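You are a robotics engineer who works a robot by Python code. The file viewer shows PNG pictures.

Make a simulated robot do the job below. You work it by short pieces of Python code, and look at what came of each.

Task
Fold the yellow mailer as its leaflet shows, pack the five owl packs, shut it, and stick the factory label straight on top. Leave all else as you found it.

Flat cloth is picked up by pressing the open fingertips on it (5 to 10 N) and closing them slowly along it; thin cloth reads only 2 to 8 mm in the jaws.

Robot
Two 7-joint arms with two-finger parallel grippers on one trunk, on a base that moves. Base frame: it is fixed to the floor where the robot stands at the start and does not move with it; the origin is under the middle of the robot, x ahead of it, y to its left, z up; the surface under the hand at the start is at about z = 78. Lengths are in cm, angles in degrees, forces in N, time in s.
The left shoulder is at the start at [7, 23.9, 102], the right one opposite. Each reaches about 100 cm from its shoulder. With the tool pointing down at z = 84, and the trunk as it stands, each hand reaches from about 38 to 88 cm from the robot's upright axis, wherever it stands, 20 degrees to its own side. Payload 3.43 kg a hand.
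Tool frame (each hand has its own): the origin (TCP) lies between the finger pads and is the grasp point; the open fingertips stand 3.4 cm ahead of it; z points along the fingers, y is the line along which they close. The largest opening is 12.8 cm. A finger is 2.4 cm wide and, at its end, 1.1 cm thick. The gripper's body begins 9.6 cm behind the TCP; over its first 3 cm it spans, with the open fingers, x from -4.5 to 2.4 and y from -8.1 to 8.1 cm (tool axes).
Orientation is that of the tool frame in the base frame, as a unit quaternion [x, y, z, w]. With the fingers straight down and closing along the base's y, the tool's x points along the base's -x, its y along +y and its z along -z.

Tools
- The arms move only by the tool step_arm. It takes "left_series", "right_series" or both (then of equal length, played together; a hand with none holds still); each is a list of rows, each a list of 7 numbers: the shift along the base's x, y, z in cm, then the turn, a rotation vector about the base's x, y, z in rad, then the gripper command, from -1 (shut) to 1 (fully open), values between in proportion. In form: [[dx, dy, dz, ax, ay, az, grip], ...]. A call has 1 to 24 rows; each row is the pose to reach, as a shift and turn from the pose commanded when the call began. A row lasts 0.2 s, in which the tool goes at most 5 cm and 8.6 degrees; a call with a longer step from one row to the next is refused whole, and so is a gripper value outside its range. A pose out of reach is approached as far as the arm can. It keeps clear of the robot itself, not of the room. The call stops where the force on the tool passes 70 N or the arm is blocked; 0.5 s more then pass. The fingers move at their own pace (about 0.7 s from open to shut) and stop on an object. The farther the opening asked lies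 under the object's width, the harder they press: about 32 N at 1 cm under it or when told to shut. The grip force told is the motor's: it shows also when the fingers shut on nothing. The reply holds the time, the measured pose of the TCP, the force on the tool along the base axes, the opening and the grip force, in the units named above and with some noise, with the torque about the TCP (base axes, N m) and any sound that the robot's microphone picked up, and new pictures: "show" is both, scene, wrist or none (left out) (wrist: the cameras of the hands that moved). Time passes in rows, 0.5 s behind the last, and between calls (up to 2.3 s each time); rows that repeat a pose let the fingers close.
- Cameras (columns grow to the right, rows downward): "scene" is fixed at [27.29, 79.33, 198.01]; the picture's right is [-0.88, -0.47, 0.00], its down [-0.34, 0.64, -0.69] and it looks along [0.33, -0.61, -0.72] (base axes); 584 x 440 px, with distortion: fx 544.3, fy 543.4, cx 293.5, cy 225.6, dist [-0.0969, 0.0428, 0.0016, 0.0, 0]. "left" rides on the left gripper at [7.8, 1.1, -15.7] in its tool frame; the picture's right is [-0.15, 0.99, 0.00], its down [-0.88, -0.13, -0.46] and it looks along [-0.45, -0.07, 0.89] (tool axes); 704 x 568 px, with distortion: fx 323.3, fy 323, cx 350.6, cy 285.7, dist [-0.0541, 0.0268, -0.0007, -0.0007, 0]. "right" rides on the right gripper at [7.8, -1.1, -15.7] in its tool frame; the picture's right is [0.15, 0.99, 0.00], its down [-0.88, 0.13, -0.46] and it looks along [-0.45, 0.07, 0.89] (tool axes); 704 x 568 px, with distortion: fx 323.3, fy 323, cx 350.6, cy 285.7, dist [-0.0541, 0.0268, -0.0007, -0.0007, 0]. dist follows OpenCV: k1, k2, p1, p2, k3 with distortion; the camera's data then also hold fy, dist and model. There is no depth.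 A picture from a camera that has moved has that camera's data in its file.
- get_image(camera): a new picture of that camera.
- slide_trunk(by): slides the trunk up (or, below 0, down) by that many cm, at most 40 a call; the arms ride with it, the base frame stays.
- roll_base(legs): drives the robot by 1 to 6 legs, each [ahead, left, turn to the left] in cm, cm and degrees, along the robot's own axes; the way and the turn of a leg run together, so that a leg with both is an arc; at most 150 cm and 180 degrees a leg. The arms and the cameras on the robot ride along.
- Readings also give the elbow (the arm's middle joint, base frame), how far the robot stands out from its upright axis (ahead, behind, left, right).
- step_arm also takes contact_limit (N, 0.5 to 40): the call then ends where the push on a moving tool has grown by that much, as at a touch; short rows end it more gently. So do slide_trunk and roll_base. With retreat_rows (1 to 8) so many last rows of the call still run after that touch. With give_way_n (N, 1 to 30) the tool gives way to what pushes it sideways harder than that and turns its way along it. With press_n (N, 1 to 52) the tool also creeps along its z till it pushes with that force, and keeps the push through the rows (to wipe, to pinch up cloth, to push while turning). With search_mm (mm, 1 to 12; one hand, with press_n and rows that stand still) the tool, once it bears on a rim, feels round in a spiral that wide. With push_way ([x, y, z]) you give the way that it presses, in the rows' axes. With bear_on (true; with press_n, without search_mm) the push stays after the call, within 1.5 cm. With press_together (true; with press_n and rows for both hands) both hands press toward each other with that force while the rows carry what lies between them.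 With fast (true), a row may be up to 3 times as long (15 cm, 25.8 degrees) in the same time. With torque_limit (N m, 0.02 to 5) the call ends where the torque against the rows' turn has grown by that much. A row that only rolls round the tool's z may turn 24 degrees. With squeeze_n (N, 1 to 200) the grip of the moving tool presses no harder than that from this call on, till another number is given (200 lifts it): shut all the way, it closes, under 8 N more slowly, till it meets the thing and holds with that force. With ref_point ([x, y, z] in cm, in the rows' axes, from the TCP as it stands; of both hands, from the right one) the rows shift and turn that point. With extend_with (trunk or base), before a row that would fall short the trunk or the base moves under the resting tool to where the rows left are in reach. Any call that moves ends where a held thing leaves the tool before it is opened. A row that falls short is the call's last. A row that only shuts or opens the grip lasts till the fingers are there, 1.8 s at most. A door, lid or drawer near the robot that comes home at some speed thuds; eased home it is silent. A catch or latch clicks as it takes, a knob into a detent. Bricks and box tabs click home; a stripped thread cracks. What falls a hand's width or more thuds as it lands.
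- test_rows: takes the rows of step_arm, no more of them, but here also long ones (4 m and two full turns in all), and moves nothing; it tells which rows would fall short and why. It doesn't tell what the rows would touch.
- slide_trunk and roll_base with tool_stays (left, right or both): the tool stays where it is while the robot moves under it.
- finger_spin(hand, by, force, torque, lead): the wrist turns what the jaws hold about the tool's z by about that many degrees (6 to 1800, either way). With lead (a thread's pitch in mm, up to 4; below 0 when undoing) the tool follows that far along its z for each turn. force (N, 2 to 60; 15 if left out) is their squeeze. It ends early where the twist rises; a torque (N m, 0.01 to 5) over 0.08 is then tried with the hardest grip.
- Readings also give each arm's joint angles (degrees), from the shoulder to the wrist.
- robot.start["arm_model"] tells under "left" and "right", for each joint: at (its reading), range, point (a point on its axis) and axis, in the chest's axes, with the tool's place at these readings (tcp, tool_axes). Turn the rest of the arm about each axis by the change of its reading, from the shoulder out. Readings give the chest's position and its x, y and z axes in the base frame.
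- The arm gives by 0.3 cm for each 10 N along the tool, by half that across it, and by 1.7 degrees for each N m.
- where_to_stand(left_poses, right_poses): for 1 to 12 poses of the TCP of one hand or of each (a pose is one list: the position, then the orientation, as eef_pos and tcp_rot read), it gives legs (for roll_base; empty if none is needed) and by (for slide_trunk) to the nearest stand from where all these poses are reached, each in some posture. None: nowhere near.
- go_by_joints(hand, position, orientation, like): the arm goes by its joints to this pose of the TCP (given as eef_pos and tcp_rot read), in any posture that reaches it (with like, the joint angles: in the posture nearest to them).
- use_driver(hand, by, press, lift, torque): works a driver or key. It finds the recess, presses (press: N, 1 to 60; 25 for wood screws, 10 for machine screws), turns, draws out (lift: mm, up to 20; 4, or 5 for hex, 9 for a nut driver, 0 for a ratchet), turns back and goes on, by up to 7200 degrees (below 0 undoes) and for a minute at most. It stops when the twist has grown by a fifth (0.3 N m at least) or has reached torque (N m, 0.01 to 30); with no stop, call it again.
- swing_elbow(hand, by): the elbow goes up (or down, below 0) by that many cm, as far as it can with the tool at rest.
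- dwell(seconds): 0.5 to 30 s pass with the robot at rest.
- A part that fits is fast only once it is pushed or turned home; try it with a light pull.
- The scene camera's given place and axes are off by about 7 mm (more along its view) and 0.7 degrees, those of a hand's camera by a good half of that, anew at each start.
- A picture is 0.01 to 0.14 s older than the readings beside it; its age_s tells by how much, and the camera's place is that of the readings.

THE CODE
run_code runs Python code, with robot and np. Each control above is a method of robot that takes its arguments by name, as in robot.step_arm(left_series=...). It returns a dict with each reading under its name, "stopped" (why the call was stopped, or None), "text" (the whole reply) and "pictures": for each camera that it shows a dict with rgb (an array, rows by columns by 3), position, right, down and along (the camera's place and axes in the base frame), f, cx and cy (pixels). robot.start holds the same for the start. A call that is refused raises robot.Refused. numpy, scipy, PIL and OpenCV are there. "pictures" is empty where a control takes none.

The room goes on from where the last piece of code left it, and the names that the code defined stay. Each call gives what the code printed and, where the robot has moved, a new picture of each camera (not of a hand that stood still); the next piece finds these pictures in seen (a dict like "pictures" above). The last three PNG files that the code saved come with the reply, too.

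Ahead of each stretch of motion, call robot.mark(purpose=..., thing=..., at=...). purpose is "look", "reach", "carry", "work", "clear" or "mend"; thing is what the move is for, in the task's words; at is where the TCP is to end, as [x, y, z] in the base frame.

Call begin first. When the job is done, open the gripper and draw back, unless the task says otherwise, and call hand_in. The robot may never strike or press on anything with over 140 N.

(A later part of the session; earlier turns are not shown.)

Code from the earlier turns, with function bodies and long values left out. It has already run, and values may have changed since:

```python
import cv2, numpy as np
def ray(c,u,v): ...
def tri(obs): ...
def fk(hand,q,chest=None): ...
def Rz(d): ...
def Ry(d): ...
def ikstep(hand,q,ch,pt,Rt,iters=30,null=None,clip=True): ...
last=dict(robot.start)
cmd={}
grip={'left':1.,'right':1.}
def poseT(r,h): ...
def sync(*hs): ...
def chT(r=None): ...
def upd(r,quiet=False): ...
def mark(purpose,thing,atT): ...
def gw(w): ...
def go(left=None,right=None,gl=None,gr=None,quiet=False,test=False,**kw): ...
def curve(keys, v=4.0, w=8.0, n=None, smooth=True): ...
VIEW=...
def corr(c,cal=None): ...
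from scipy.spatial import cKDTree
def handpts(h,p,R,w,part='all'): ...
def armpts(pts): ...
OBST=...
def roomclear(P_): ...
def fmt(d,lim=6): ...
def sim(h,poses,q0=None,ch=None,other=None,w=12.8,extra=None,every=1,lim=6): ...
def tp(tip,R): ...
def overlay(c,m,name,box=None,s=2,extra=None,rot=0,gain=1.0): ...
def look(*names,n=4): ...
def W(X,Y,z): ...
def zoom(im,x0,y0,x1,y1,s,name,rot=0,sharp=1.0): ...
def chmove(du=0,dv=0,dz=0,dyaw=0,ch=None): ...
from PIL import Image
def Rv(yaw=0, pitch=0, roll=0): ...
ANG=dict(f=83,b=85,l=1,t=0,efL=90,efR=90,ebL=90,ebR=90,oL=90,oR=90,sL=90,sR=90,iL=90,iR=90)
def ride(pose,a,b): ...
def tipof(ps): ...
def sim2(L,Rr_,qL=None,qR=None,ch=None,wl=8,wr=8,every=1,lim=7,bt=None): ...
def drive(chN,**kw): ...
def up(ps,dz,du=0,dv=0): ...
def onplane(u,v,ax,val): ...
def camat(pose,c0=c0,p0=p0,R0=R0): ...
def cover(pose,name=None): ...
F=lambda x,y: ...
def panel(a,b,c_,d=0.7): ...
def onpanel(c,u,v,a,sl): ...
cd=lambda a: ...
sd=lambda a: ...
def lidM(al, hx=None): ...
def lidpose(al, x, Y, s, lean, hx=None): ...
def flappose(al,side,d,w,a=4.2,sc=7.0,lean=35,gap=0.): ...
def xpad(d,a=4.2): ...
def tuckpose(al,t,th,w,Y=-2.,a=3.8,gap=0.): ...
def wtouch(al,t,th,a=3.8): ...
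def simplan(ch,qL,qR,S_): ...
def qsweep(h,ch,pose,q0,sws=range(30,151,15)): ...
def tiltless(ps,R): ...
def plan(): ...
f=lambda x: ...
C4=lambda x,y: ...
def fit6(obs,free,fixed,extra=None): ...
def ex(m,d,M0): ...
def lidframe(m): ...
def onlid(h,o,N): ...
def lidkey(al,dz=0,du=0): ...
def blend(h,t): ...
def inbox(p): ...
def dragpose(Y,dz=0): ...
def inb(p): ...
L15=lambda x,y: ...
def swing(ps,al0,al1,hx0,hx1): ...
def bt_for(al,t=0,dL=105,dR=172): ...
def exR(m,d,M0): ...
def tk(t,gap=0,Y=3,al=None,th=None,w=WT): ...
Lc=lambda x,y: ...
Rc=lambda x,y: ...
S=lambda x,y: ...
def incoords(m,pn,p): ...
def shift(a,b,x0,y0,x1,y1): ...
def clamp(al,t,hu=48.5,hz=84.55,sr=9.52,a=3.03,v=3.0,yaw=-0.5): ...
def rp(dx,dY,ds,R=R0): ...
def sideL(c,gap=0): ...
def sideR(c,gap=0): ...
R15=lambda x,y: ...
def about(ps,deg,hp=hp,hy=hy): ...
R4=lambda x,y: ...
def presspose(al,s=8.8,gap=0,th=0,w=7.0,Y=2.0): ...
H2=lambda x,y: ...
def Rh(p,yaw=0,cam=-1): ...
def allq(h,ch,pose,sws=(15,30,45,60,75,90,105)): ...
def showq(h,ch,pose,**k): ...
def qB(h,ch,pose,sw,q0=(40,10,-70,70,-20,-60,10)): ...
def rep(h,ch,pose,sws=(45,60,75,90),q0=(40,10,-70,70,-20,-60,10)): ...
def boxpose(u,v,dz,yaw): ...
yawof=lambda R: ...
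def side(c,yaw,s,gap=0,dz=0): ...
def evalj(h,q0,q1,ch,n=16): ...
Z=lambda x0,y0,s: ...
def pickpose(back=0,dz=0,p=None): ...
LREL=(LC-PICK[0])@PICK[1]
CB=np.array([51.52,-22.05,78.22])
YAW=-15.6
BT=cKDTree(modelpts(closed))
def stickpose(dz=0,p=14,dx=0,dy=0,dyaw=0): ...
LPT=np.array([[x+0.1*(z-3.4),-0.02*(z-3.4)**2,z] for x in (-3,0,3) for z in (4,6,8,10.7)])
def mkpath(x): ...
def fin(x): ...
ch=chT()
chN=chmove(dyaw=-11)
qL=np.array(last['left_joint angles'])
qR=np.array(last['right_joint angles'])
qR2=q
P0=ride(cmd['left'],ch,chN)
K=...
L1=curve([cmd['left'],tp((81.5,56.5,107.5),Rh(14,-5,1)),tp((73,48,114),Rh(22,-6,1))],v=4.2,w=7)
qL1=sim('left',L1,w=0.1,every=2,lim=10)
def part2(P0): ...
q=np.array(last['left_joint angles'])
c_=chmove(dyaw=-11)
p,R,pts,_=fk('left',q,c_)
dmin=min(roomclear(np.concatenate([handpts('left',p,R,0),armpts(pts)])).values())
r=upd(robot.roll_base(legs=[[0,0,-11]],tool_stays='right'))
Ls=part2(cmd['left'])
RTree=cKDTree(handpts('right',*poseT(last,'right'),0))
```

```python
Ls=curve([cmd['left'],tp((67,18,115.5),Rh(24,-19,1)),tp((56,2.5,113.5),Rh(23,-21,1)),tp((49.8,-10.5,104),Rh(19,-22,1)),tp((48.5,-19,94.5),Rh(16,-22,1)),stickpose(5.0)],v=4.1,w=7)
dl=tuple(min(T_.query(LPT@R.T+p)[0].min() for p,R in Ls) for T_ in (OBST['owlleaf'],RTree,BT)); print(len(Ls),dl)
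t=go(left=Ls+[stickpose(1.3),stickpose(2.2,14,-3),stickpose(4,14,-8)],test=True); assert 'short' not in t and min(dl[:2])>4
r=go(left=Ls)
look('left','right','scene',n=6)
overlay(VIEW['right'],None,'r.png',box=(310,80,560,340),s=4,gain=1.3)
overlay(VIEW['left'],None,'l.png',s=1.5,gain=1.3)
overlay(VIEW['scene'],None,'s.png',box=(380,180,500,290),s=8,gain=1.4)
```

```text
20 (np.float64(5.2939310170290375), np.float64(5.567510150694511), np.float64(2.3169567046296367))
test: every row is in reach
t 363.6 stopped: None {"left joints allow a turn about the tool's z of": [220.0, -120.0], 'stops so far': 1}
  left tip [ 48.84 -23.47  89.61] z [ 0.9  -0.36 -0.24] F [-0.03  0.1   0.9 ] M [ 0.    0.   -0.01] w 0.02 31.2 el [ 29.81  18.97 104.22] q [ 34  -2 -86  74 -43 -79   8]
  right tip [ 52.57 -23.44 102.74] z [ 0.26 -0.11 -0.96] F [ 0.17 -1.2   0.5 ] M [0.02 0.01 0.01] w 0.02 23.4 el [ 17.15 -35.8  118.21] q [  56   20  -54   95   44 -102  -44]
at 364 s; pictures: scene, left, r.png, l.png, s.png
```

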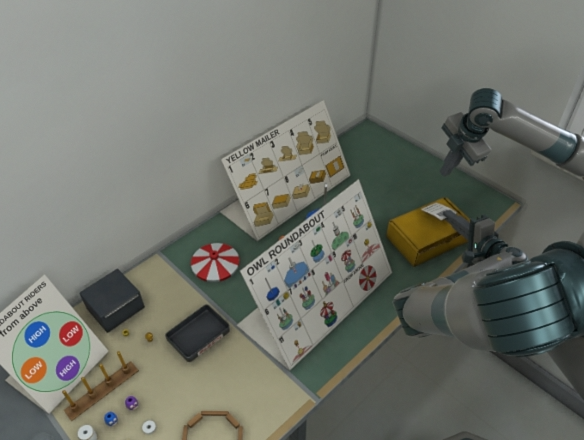

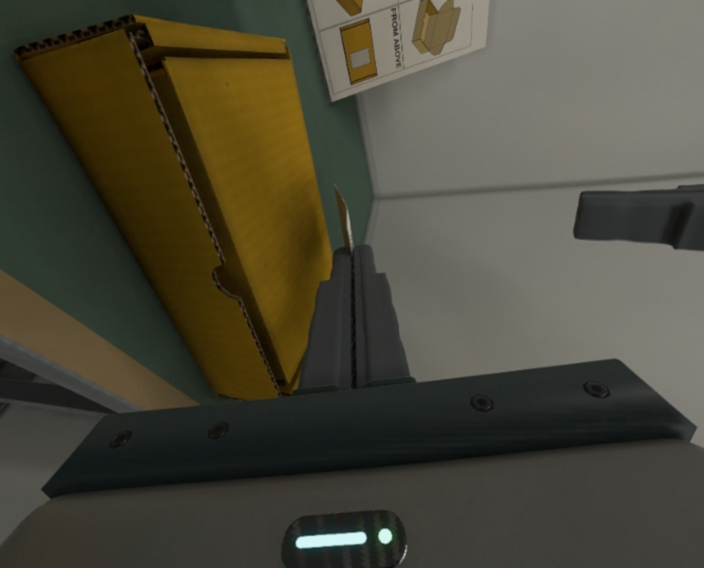

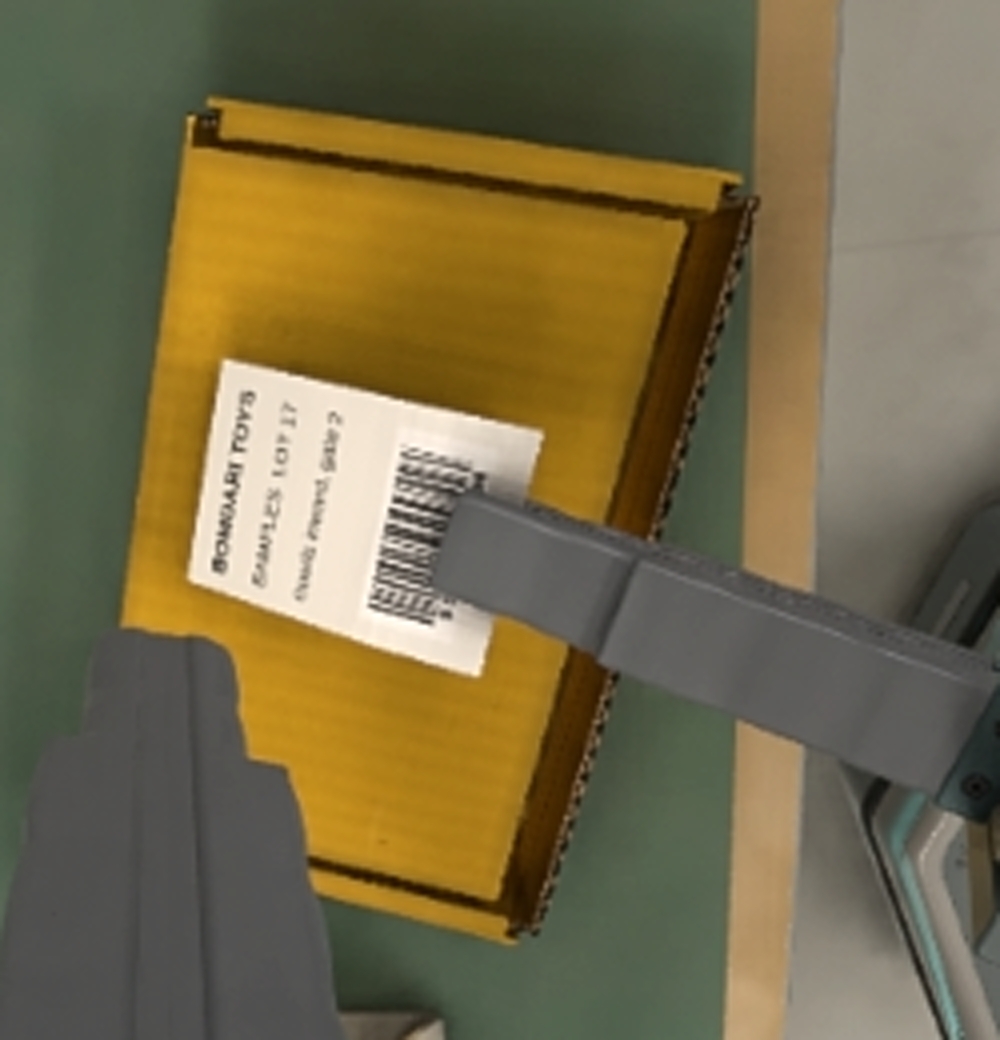

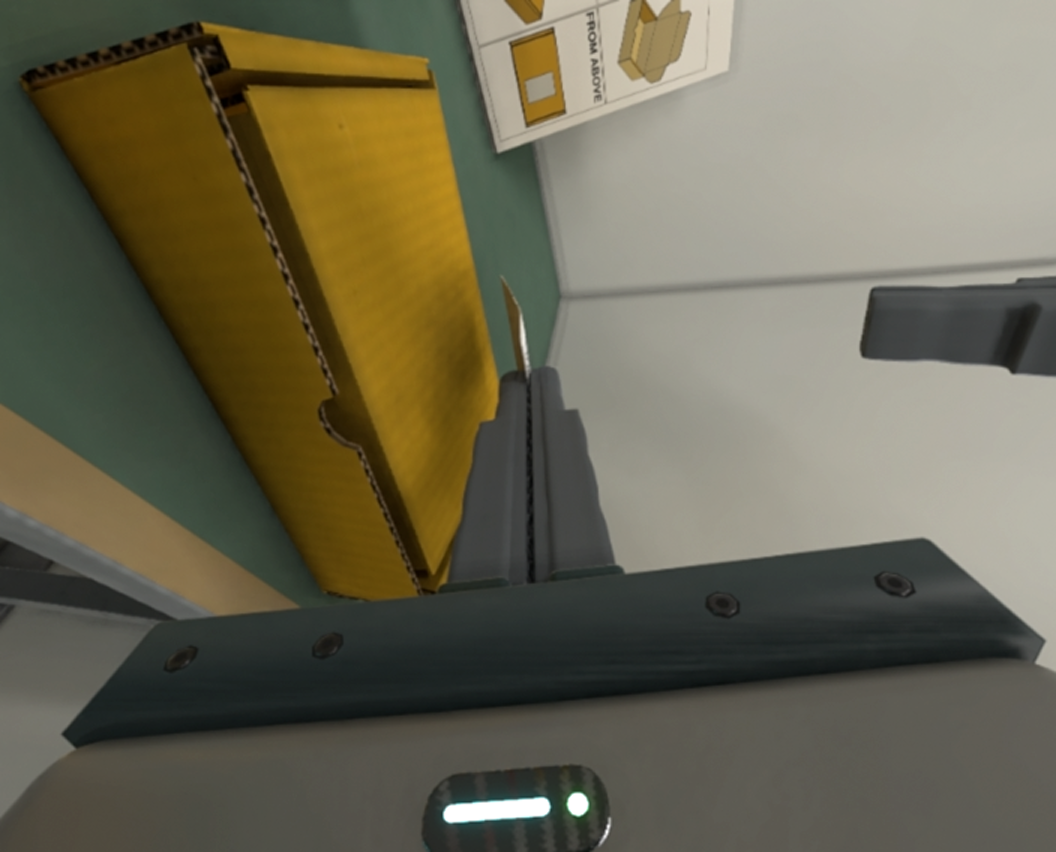

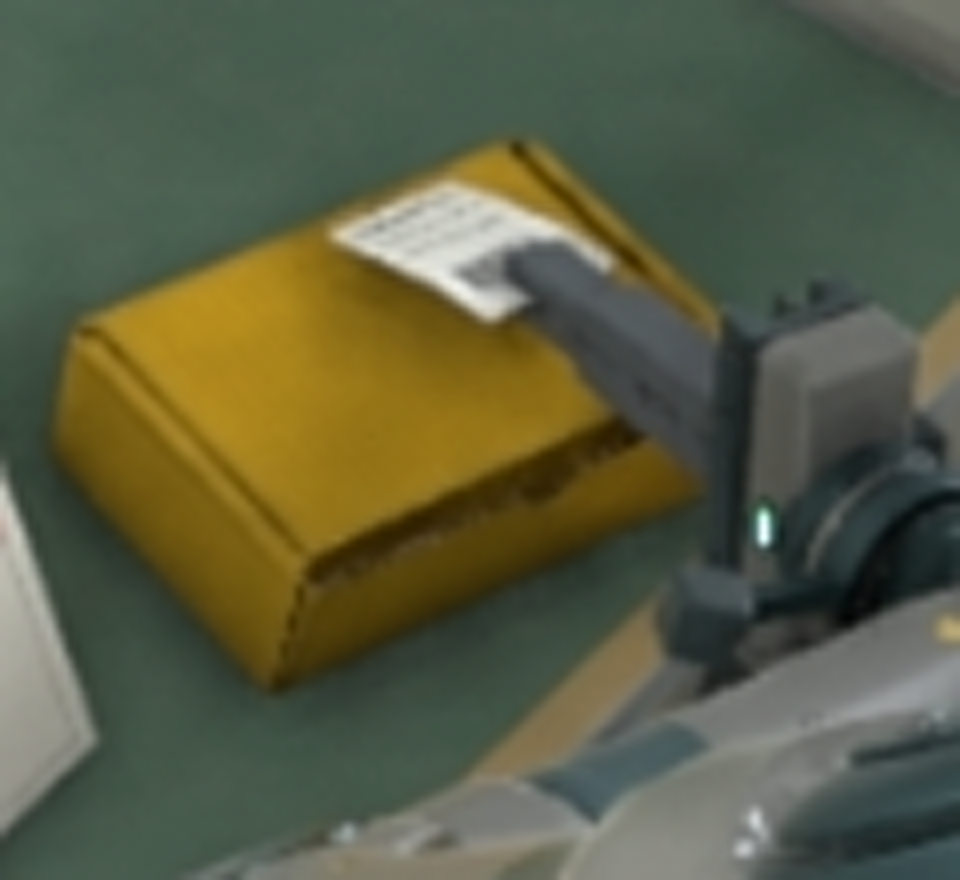

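```python
zr=Z(310,80,4); zs=Z(380,180,8)
obsR=[('right','back',3,zr(191,117)),('right','lid',0,zr(196,146)),('right','lid',3,zr(684,222)),('right','lid',2,zr(496,896)),('right','oR',2,zr(209,102)),('right','oR',3,zr(739,181)),('right','front',8,zr(754,201)),('right','front',2,zr(534,934)),('right','oL',3,zr(514,939))]
obsL=[('left','lid',2,L15(245,88)),('left','lid',1,L15(432,90)),('left','lid',3,L15(426,571)),('left','front',2,L15(197,47)),('left','front',1,L15(30,88)),('left','front',3,L15(335,396)),('left','front',7,L15(356,446))]
fx={**ANG,'dL':90,'t':85,'dR':95,'l':95,'f':84.4,'b':85.6}
mR,dR_,MR=fit6(obsR,dict(u=51.5,v=-22,z=78.25,yaw=-16),fx)
mL,dL_,ML=fit6(obsL,dict(u=51.5,v=-22,z=78.25,yaw=-16),fx)
mA,dA,MA=fit6(obsL+obsR,dict(u=51.5,v=-22,z=78.25,yaw=-16),fx)
cR,cLf,cS=corr(VIEW['right']),corr(VIEW['left']),corr(VIEW['scene'])
pL,RL=poseT(last,'left')
def onplane(c,uv,p0,n): rr=ray(c,*uv); return c['position']+rr*((p0-c['position'])@n)/(rr@n)
PR={'FR':zr(223,358),'FL':zr(188,582),'NL':zr(480,677),'NR':zr(544,432)}; PSc={'FL':zs(328,234),'FR':zs(447,181),'NL':zs(490,322),'NR':zs(614,262)}
FLp,res=tri([(cR,*PR['FL']),(cLf,*L15(502,277))]); print('FL',FLp,res,'in tool',(FLp-pL)@RL)
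droop=((FLp-pL)@RL)[1]
P3={k:onplane(cR,uv,pL+(droop if k[0]=='F' else 0)*RL[:,1],RL[:,1]) for k,uv in PR.items()}
for nm,M_ in (('both',MA),('right',MR)):
    Mi=np.linalg.inv(M_); Q={k:inbox(p) for k,p in P3.items()}; print(nm,Q)
    ax=(Q['FL']+Q['FR']-Q['NL']-Q['NR'])/2; sh=(Q['FL']+Q['NL']-Q['FR']-Q['NR'])/2
    print('  long yaw %.2f short yaw %.2f'%(np.degrees(np.arctan2(ax[1],ax[0])),np.degrees(np.arctan2(-sh[0],sh[1]))),'len',np.linalg.norm(ax).round(2),np.linalg.norm(sh).round(2),'centre',sum(Q.values())/4)
print({k:((p-pL)@RL).round(2) for k,p in P3.items()},LREL)
print({k:tri([(cR,*PR[k]),(cS,*PSc[k])])[0] for k in PR},P3)
```

```text
{'u': 51.45, 'v': -22.07, 'z': 77.79, 'yaw': -15.51} res [ 1.2  0.3 -1.1  0.7 -0.3  0.6 -0.6  0.3  0.6 -0.7  0.1 -1.2 -0.2  0.   0.1 -0.4  0.3  0.4] []
{'u': 51.56, 'v': -22.33, 'z': 77.99, 'yaw': -15.76} res [-0.2 -0.8  1.   0.2  2.5  1.6 -3.6 -1.5  2.3  3.5 -0.  -1.5 -0.  -0.9] []
{'u': 51.51, 'v': -22.29, 'z': 78.05, 'yaw': -15.71} res [-0.6 -1.9  1.2 -0.6  2.9  2.  -4.3 -2.9  0.8  2.5  0.1 -1.2  0.2 -0.6  0.2 -2.3 -2.2 -1.8 -0.4 -1.5 -1.5 -0.3 -0.4 -3.3  0.2 -3.3 -0.1 -2.1 -0.8 -0.9 -0.7
 -0.1] []
FL [ 56.26 -22.32  86.95] [np.float64(0.14187555512794636), np.float64(0.14187555512794908)] in tool [ 3.83 -0.94 10.33]
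both {'FR': array([ 4.66, -4.63,  8.84]), 'FL': array([4.64, 1.39, 8.89]), 'NL': array([-3.71,  1.33, 11.95]), 'NR': array([-3.72, -4.61, 11.91])}
  long yaw 0.14 short yaw 0.02 len 8.91 5.99 centre [ 0.47 -1.63 10.4 ]
right {'FR': array([ 4.76, -4.84,  9.1 ]), 'FL': array([4.76, 1.19, 9.15]), 'NL': array([-3.59,  1.16, 12.22]), 'NR': array([-3.62, -4.79, 12.18])}
  long yaw -0.05 short yaw -0.17 len 8.91 5.99 centre [ 0.58 -1.82 10.66]
{'FR': array([-2.02, -0.94, 11.01]), 'FL': array([ 3.97, -0.94, 10.38]), 'NL': array([3.03, 0.  , 1.58]), 'NR': array([-2.89,  0.  ,  2.18])} [[ 2.97 -0.4   1.2 ]
 [ 3.9   0.4  10.27]
 [-2.11  0.53 10.79]
 [-3.07 -0.35  1.88]]
{'FR': array([ 54.97, -27.97,  86.55]), 'FL': array([ 56.4 , -22.18,  86.84]), 'NL': array([ 48.34, -19.93,  89.78]), 'NR': array([ 46.83, -25.65,  89.79])} {'FR': array([ 54.74, -28.01,  86.89]), 'FL': array([ 56.36, -22.2 ,  86.94]), 'NL': array([ 48.3, -20. ,  90. ]), 'NR': array([ 46.68, -25.72,  89.96])}
at 364 s; pictures: none, as the robot has not moved
```

```python
DY=-0.37
Ls=curve([cmd['left'],stickpose(3.4,14,0.12,DY),stickpose(2.55,14,0.15,DY)],n=4)+[stickpose(2.1,16,0.1,DY),stickpose(1.7,18.5,0.03,DY),stickpose(1.45,20,0,DY),stickpose(1.38,20,0,DY)]
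Rp_=Rz(YAW)@Ry(4)@Rv(90,0)
def rub(X,dz=0,Y=-2.15): return tp(W(X,Y,6.35+dz),Rp_)
Rs=curve([cmd['right'],rub(3.3,1.6)],n=len(Ls))
sim2(Ls,Rs,wl=0.1,wr=0.1,every=2,lim=8)
t=go(left=Ls,right=Rs,test=True); assert 'short' not in t
mark('carry','factory label',Ls[-1][0])
r=go(left=Ls,right=Rs)
look('left','right','scene',n=6)
overlay(VIEW['right'],None,'r.png',s=1.5,gain=1.3)
overlay(VIEW['left'],None,'l.png',box=(220,90,480,330),s=4,gain=1.5)
overlay(VIEW['scene'],None,'s.png',box=(380,180,500,290),s=8,gain=1.4)
```

```text
0  L tip [ 48.8 -23.7  89.2] el [ 29.  18. 104.] q [ 34  -3 -86  71 -43 -78   9]  {'box': 3.6}
   R tip [ 52.8 -23.4 101.4] el [ 17. -35. 118.] q [  56   19  -55   91   44 -101  -46]  {}
   pair 11.0
2  L tip [ 48.8 -24.   87.6] el [ 29.  18. 104.] q [ 34  -4 -86  67 -44 -76  11]  {'table': 6.9, 'box': 2.0}
   R tip [ 53.2 -23.9  96.7] el [ 18. -34. 117.] q [ 55  17 -56  81  46 -98 -50]  {}
   pair 8.3
4  L tip [ 48.8 -24.   86.7] el [ 29.  18. 104.] q [ 34  -4 -86  67 -43 -76  11]  {'table': 6.6, 'box': 1.1}
   R tip [ 53.6 -24.4  92.1] el [ 19. -32. 117.] q [ 55  14 -56  69  48 -95 -56]  {'box': 7.5}
   pair 5.3
6  L tip [ 48.7 -23.9  86. ] el [ 29.  18. 104.] q [ 34  -4 -84  69 -38 -75   8]  {'table': 6.9, 'box': 0.5}
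   R tip [ 54.  -24.9  87.4] el [ 22. -29. 117.] q [ 56   9 -57  54  49 -91 -64]  {'box': 2.9}
   pair 3.8
7  L tip [ 48.7 -23.9  86. ] el [ 29.  18. 104.] q [ 34  -4 -84  69 -38 -75   8]  {'table': 6.8, 'box': 0.4}
   R tip [ 54.1 -25.   86.2] el [ 22. -28. 118.] q [ 57   7 -57  48  50 -90 -66]  {'box': 1.6}
   pair 3.9
test: every row is in reach
t 365.7 stopped: None {"left joints allow a turn about the tool's z of": [220.0, -90.0], "right joints allow a turn about the tool's z of": [270.0, -110.0], 'stops so far': 1}
  left tip [ 48.56 -23.79  86.11] z [ 0.87 -0.35 -0.34] F [-0.42 -0.66  0.8 ] M [-0.03  0.01  0.01] w 0.02 30.6 el [ 28.63  18.28 104.23] q [ 33  -4 -84  70 -39 -76   8]
  right tip [ 54.03 -25.04  86.15] z [-0.07  0.02 -1.  ] F [ 0.19 -0.26  0.1 ] M [ 0.01 -0.02  0.01] w 0.02 23.5 el [ 22.2  -28.49 117.07] q [ 56   8 -57  51  50 -91 -65]
at 366 s; pictures: scene, right, left, r.png, l.png, s.png
```

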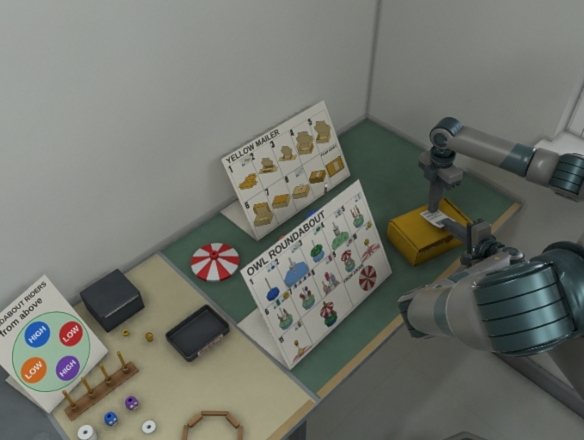

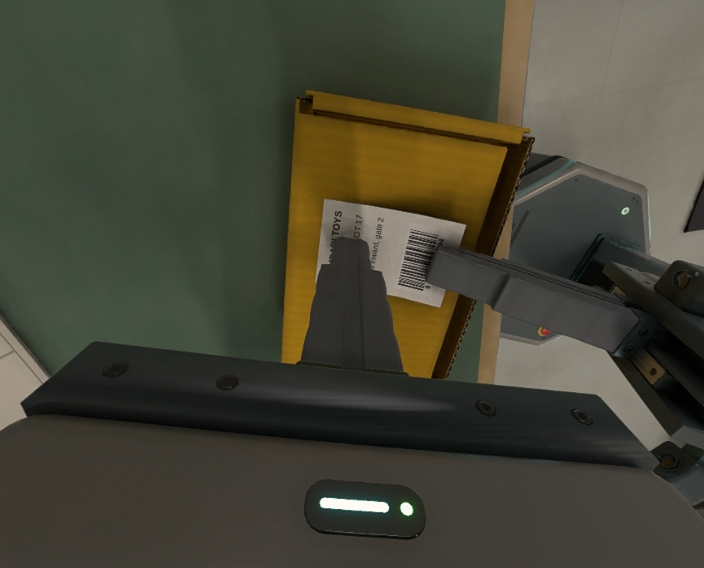

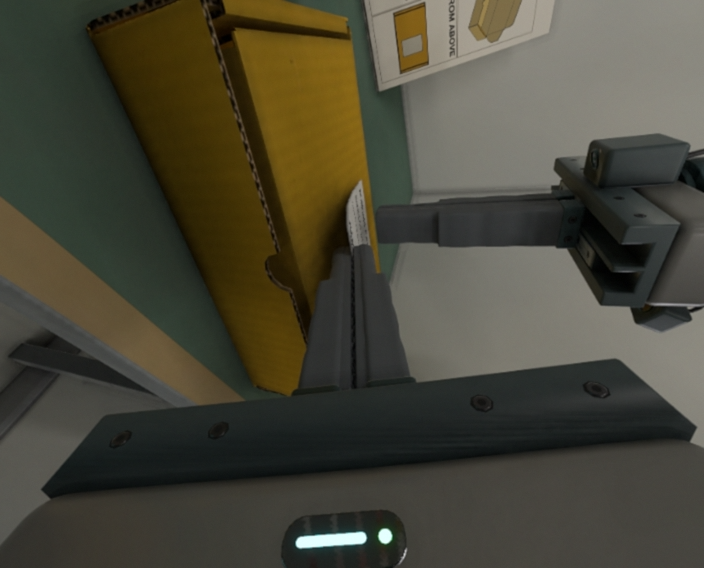

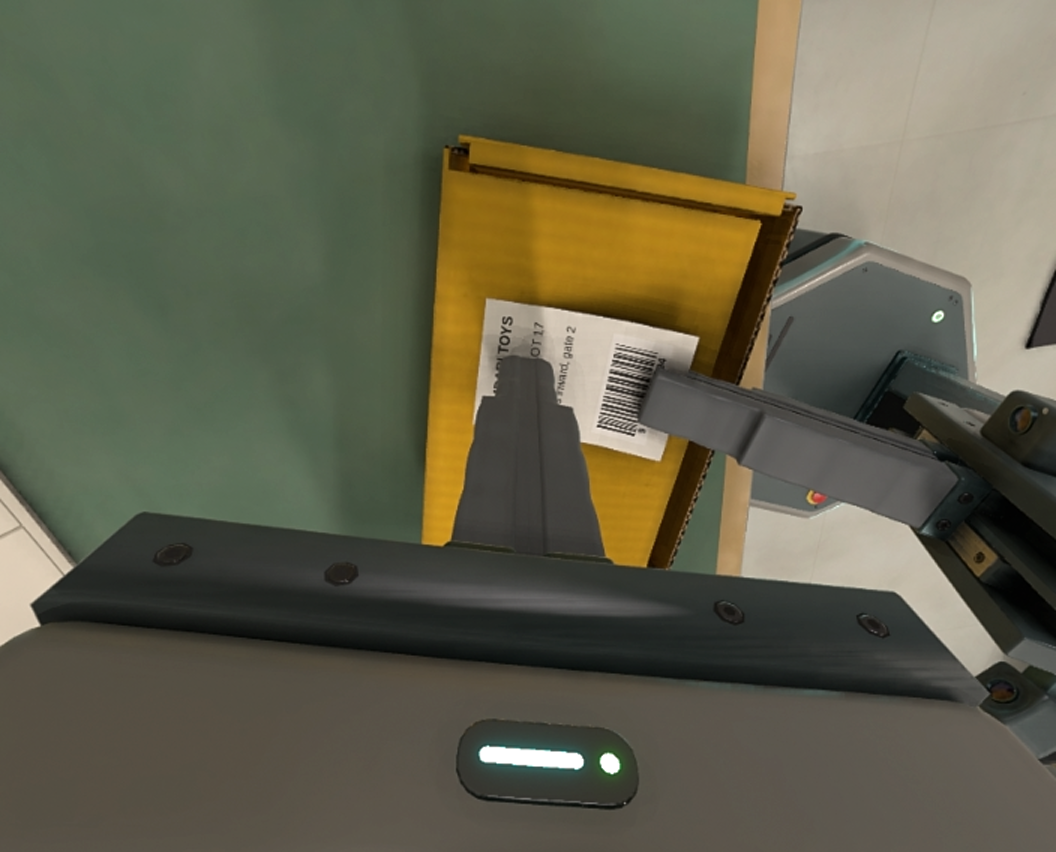

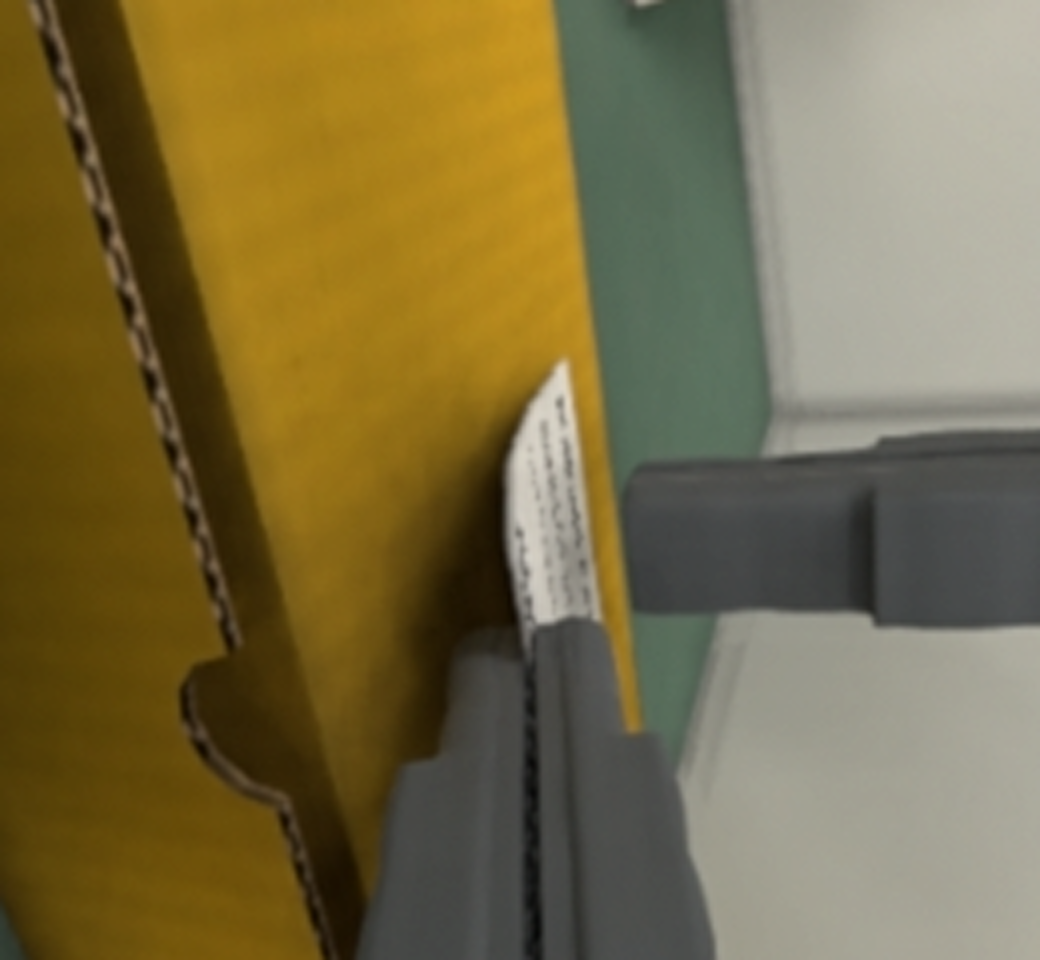

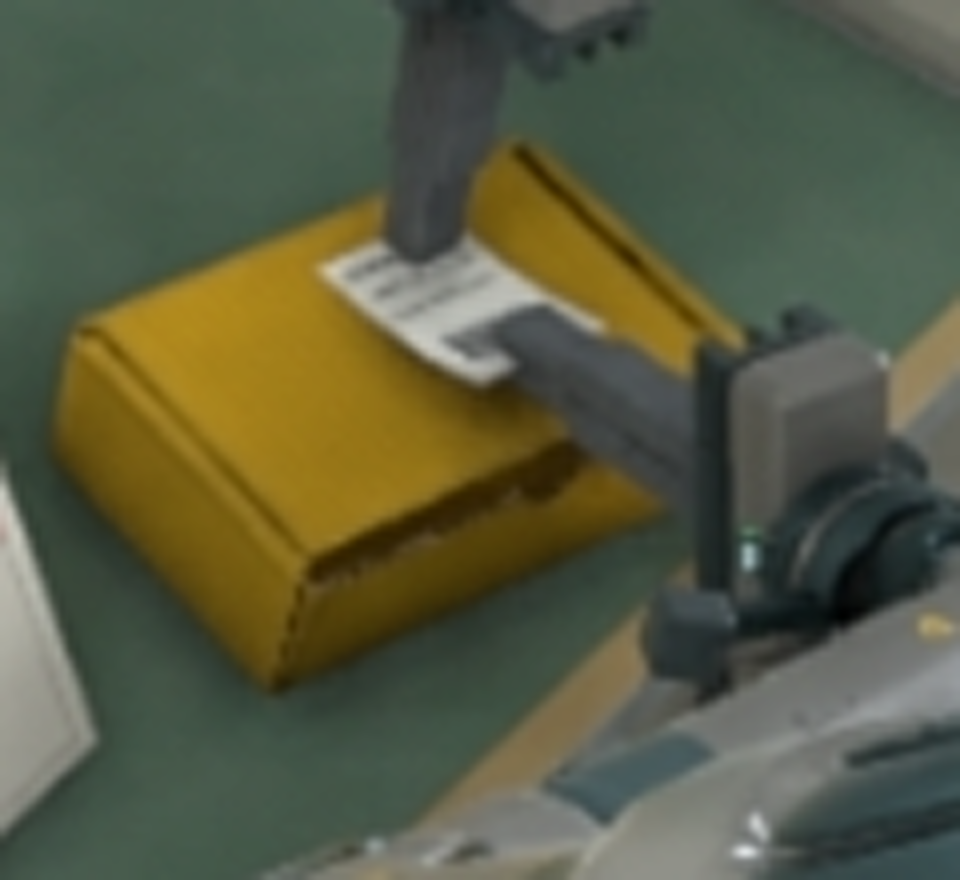

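```python
import inspect
print(CB,YAW,DY)
for h in ('left','right'):
    print(h,cmd[h][0],tipof(cmd[h]) if False else '')
```

```text
[ 51.52 -22.05  78.22] -15.6 -0.37
left [ 45.75 -22.73  87.14] 
right [ 54.35 -25.07  89.56]
at 366 s; pictures: none, as the robot has not moved
```

```python
look('left','right','scene')
Image.fromarray(VIEW['left']['rgb'].astype(np.uint8)).save('l.png')
Image.fromarray(VIEW['right']['rgb'].astype(np.uint8)).save('r.png')
Image.fromarray(VIEW['scene']['rgb'].astype(np.uint8)).resize((1168,880),Image.LANCZOS).save('s.png')
print(last['text'])
print(Rp_, grip)
```

```text
clock: 365.7
left_eef_pos: [36.69, -35.26, 87.27]
left_tcp_rot: [0.734, 0.362, 0.237, 0.523]
left_contact_force: [-0.6, -0.5, 0.8]
left_moment: [-0.03, 0.02, 0.01]
left_gripper_width: 0.02
left_grip_force: 30.6
left_joint angles: [33.1, -3.7, -83.6, 69.9, -39.1, -75.5, 7.8]
left_elbow: [32.8, 8.83, 104.23]
right_eef_pos: [44.2, -40.27, 89.54]
right_tcp_rot: [-0.477, 0.878, 0.032, -0.016]
right_contact_force: [0.1, -0.3, 0.1]
right_moment: [0.0, -0.02, 0.01]
right_gripper_width: 0.02
right_grip_force: 23.5
right_joint angles: [56.3, 8.2, -56.9, 50.6, 49.5, -90.7, -65.2]
right_elbow: [12.6, -33.85, 117.07]
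left joints allow a turn about the tool's z of: [220.0, -90.0]
right joints allow a turn about the tool's z of: [270.0, -110.0]
trunk travel left (down, up): [-87.6, 6.4]
robot x, y, heading: [-1.85, 15.99, -41.7]
stands out: [79.5, 29.9, 30.2, 36.3]
chest position: [-1.58, 15.41, 139.49]
chest axes: [[0.7469, -0.665, -0.0042], [0.665, 0.7469, 0.0007], [0.0026, -0.0033, 1.0]]
stops so far: 1
[[-0.27 -0.96 -0.07]
 [-0.96  0.27  0.02]
 [ 0.    0.07 -1.  ]] {'left': -1, 'right': -1}
at 366 s; pictures: l.png, r.png, s.png
```

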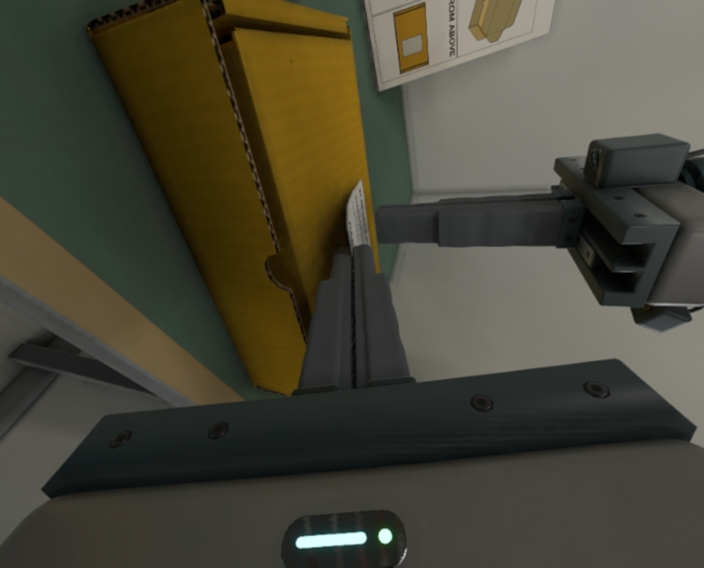

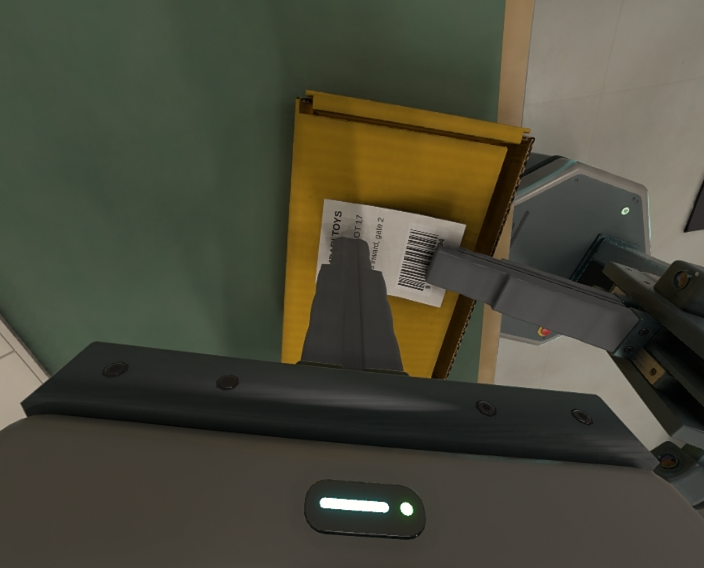

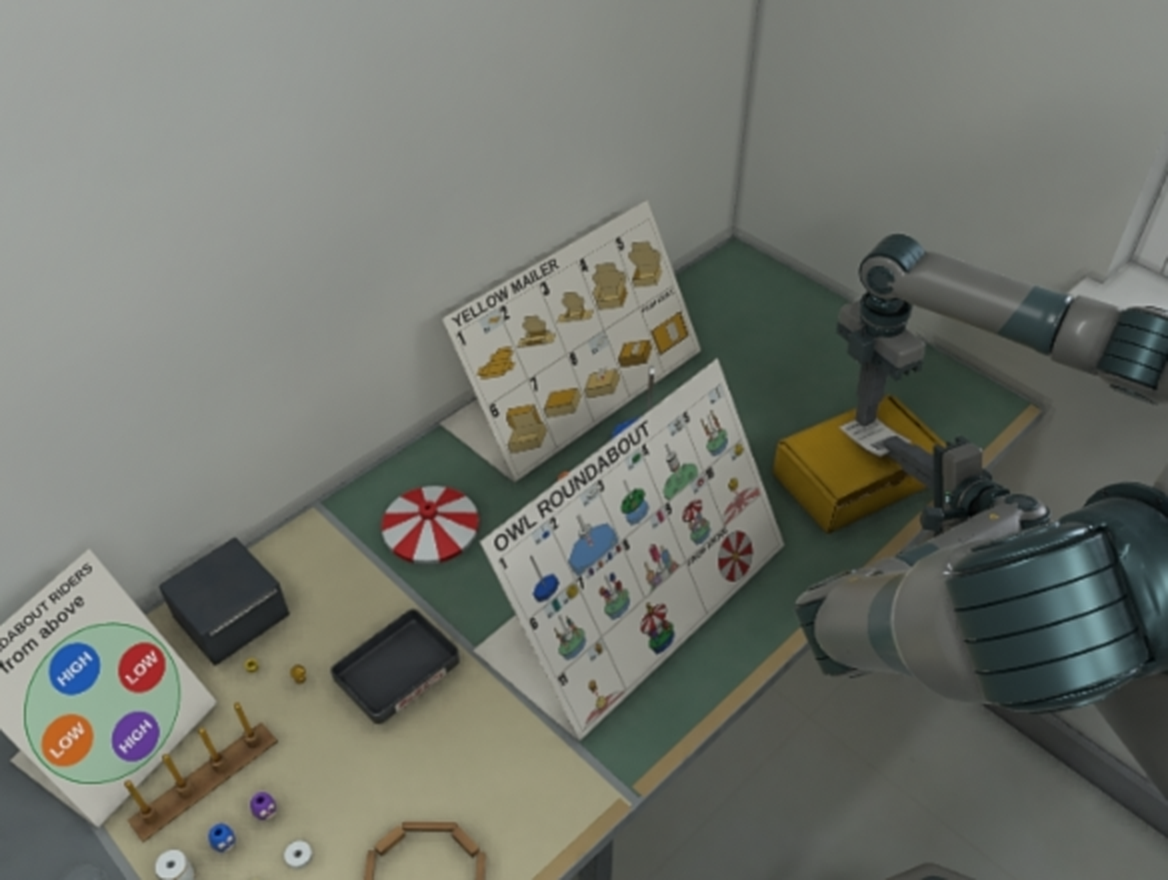

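```python
mark('work','factory label',rub(3.3,0)[0])
r=go(right=[rub(3.3,0.9),rub(3.3,0.35),rub(3.3,0.2),rub(3.3,0.2),rub(3.3,0.2)],press_n=6,bear_on=True)
print(r['text'][:900])
def toB(p): return Rz(-YAW)@(np.array(p)-CB)
print(toB(tipof(poseT(r,'right'))),toB(tipof(poseT(r,'left'))))
```

```text
t 367.0 stopped: None {"right joints allow a turn about the tool's z of": [270.0, -110.0], 'stops so far': 1}
  left tip [ 48.79 -23.86  86.09] z [ 0.87 -0.35 -0.34] F [ 2.3  -0.64 -0.9 ] M [-0.03  0.01  0.01] w 0.02 31.2 el [ 28.85  18.03 104.38] q [ 33  -4 -84  70 -39 -75   8]
  right tip [ 54.11 -25.21  84.59] z [-0.07  0.02 -1.  ] F [-4.5   1.62  9.5 ] M [ 0.04  0.08 -0.02] w 0.02 24.1 el [ 21.91 -27.7  116.75] q [ 56   7 -57  48  49 -88 -66]
  synced right 
clock: 367.0
left_eef_pos: [36.88, -35.4, 87.24]
left_tcp_rot: [0.734, 0.362, 0.238, 0.523]
left_contact_force: [2.0, -1.3, -0.9]
left_mean force: [2.58, -2.07, -1.27]
left_moment: [-0.02, 0.02, 0.01]
left_gripper_width: 0.02
left_grip_force: 31.2
left_joint angles: [33.2, -3.7, -83.5, 69.6, -39.1, -75.1, 8.0]
left_elbow: [32.94, 8.52, 104.38]
right_eef_pos: [44.22, -40.45, 87.98]
right_tcp_rot: [-0.475, 0.879, 0.031, -0.016]
right_contact_force: [-3.8, 2.9, 9.5]
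right_mean force: [-2.99, 1.5, 10.93]
right_still pressing with: 6
right_moment: [0.06, 0.07, -0.02]
right_gripper_width: 0.02
right_grip_force: 24.1
right_joint angles: [55.7, 7.3, -57.1, 47.7, 48.9, -88.5, -66.4]
right_elbow: [12.57, -33.01, 116.75]
right joints allow a turn about the tool's z of: [270.0, -110.0]
trunk travel left (down, up): [-87.6, 6.4]
robot x, y, heading: [-1.85, 15.99, -41.7]
stands out: [79.4, 29.9, 30.2
[ 3.34 -2.35  6.37] [-2.15 -2.48  7.87]
at 367 s; pictures: scene, right
```

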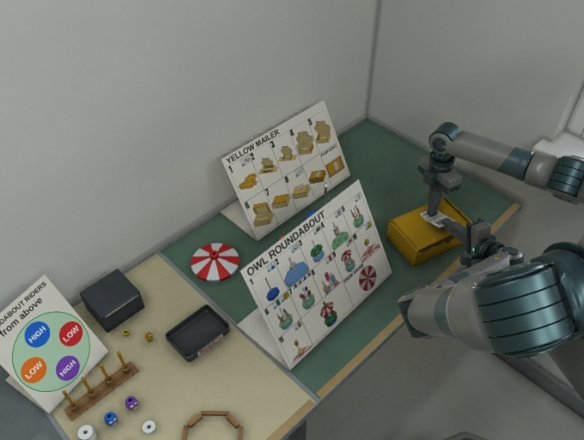

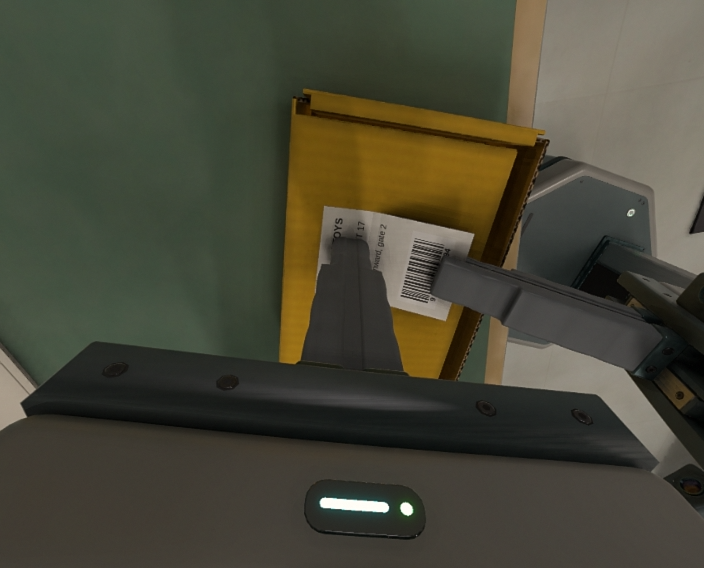

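```python
look('left','right')
lab={'lab':np.array([W(0.3+4.55,-2.05+3,6.33),W(0.3+4.55,-2.05-3,6.33),W(0.3-4.55,-2.05-3,6.33),W(0.3-4.55,-2.05+3,6.33)])}
overlay(VIEW['right'],lab,'r.png',(260,70,580,390),3,gain=1.4)
zoom(VIEW['left']['rgb']*1.5,220,120,460,340,4,'l.png',rot=1)
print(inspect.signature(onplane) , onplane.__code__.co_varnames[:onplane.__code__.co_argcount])
```

```text
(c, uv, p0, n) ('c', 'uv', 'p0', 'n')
at 367 s; pictures: r.png, l.png
```

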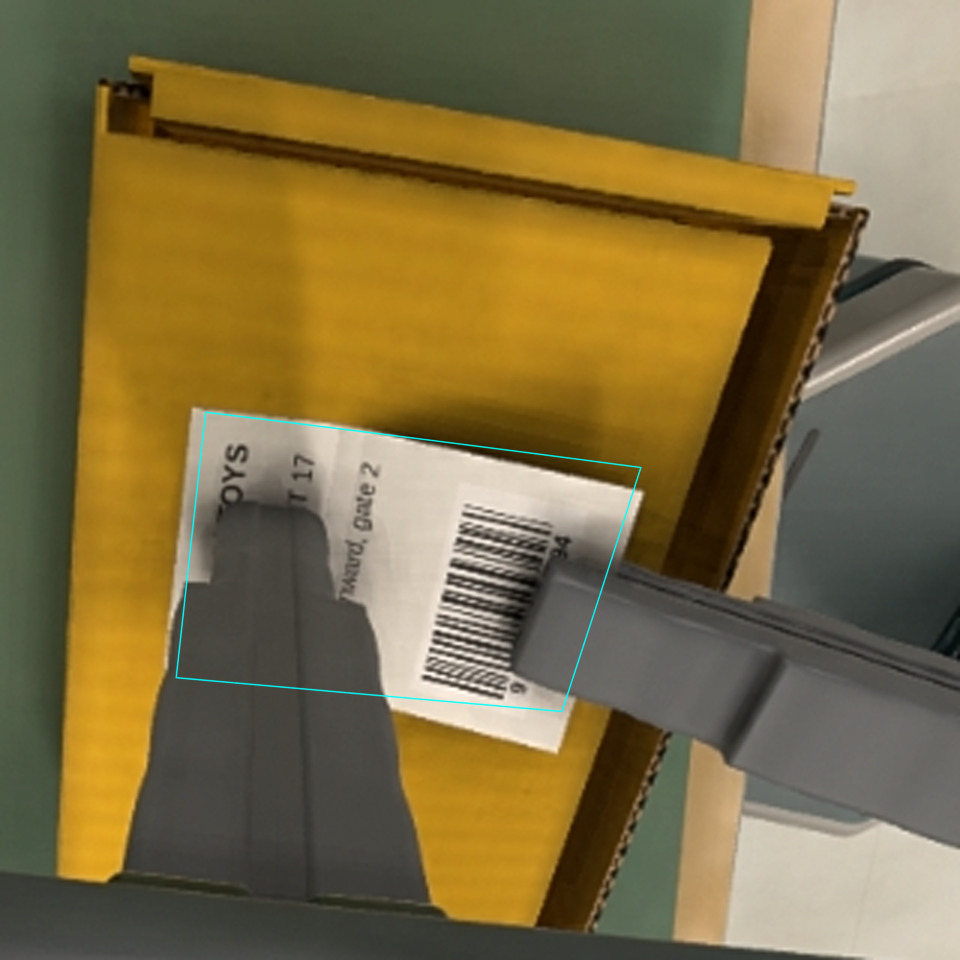

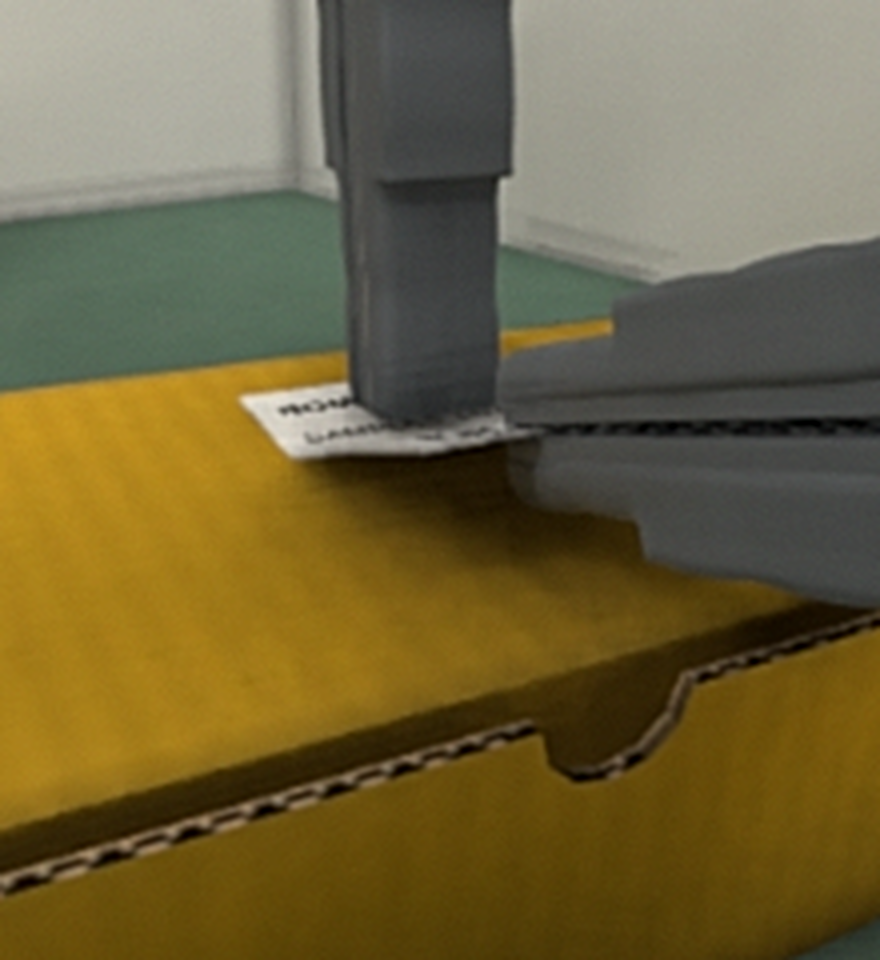

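```python
keys=[stickpose(1.78,20,0,DY),stickpose(1.75,20,-3,DY),stickpose(1.5,20,-5.6,DY),stickpose(0.0,20,-6.6,DY),stickpose(-1.8,20,-6.3,DY),stickpose(-2.6,20,-5.7,DY)]
Lp=[stickpose(1.6,20,0,DY),stickpose(1.78,20,0,DY)]+curve(keys,1.2,8)
print(len(Lp))
go(left=Lp,gl=gw(1.0),test=True)
sim2(Lp,None,wl=1.0,wr=0,every=2)
```

```text
12
test: every row is in reach
0  L tip [ 48.7 -23.9  86.2] el [ 29.  18. 104.] q [ 33  -4 -83  69 -39 -75   8]  {'table': 6.6, 'box': 0.3}
   pair 3.5
2  L tip [ 48.1 -23.8  86.4] el [ 29.  18. 104.] q [ 33  -4 -84  71 -39 -76   7]  {'table': 6.8, 'box': 0.5}
   pair 4.1
4  L tip [ 45.9 -23.1  86.4] el [ 28.  19. 103.] q [ 31  -3 -85  73 -40 -78   7]  {'table': 6.8, 'box': 0.4}
   pair 6.3
6  L tip [ 43.7 -22.5  86.2] el [ 27.  19. 103.] q [ 30  -3 -85  75 -41 -81   7]  {'table': 6.6, 'box': 0.6}
   pair 8.6
8  L tip [ 42.4 -22.1  84.7] el [ 26.  19. 102.] q [ 28  -4 -87  74 -43 -80   8]  {'table': 5.1, 'box': 1.4}
   pair 10.1
10  L tip [ 42.8 -22.3  82.5] el [ 25.  19. 102.] q [ 28  -5 -87  68 -44 -78  12]  {'table': 2.9, 'box': 0.5}
   pair 9.7
11  L tip [ 43.2 -22.4  82. ] el [ 25.  19. 102.] q [ 28  -5 -87  67 -44 -77  12]  {'table': 2.4, 'box': 0.2}
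   pair 9.4
at 367 s; pictures: scene
```

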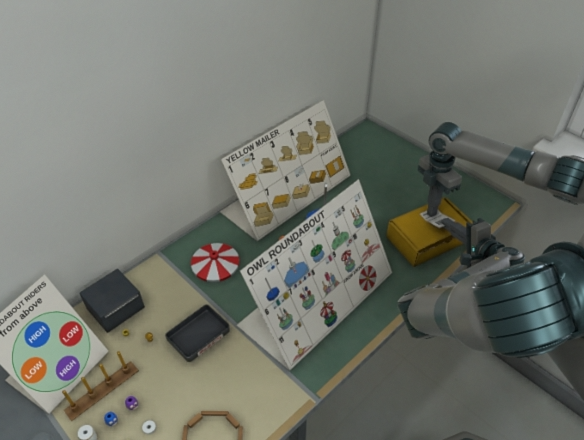

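```python
keys=[stickpose(1.78,20,0,DY),stickpose(1.78,20,-3,DY),stickpose(1.6,20,-5.8,DY)]
Lp=[stickpose(1.7,20,0,DY),stickpose(1.78,20,0,DY)]+curve(keys,1.2,8)
mark('clear','factory label',Lp[-1][0])
r=go(left=Lp,gl=gw(1.0),contact_limit=5,show='none')
print(toB(tipof(poseT(r,'right'))),toB(tipof(poseT(r,'left'))))
look('left','right')
overlay(VIEW['right'],lab,'r.png',(260,70,580,390),3,gain=1.4)
zoom(VIEW['left']['rgb']*1.5,220,120,460,340,4,'l.png',rot=1)
```

```text
t 370.3 stopped: None {"left joints allow a turn about the tool's z of": [220.0, -90.0], 'stops so far': 1}
  left tip [ 43.31 -22.24  86.14] z [ 0.87 -0.35 -0.34] F [-0.16 -0.16  0.4 ] M [-0.    0.01 -0.03] w 1.04 0.0 el [ 26.9   19.5  102.55] q [ 30  -3 -86  76 -42 -82   7]
  right tip [ 54.12 -25.2   84.6 ] z [-0.07  0.02 -1.  ] F [-2.1   1.33  5.8 ] M [ 0.07  0.02 -0.01] w 0.02 23.2 el [ 21.91 -27.7  116.75] q [ 56   7 -57  48  49 -89 -66]
[ 3.36 -2.34  6.38] [-7.86 -2.39  7.92]
at 370 s; pictures: scene, left, r.png, l.png
```

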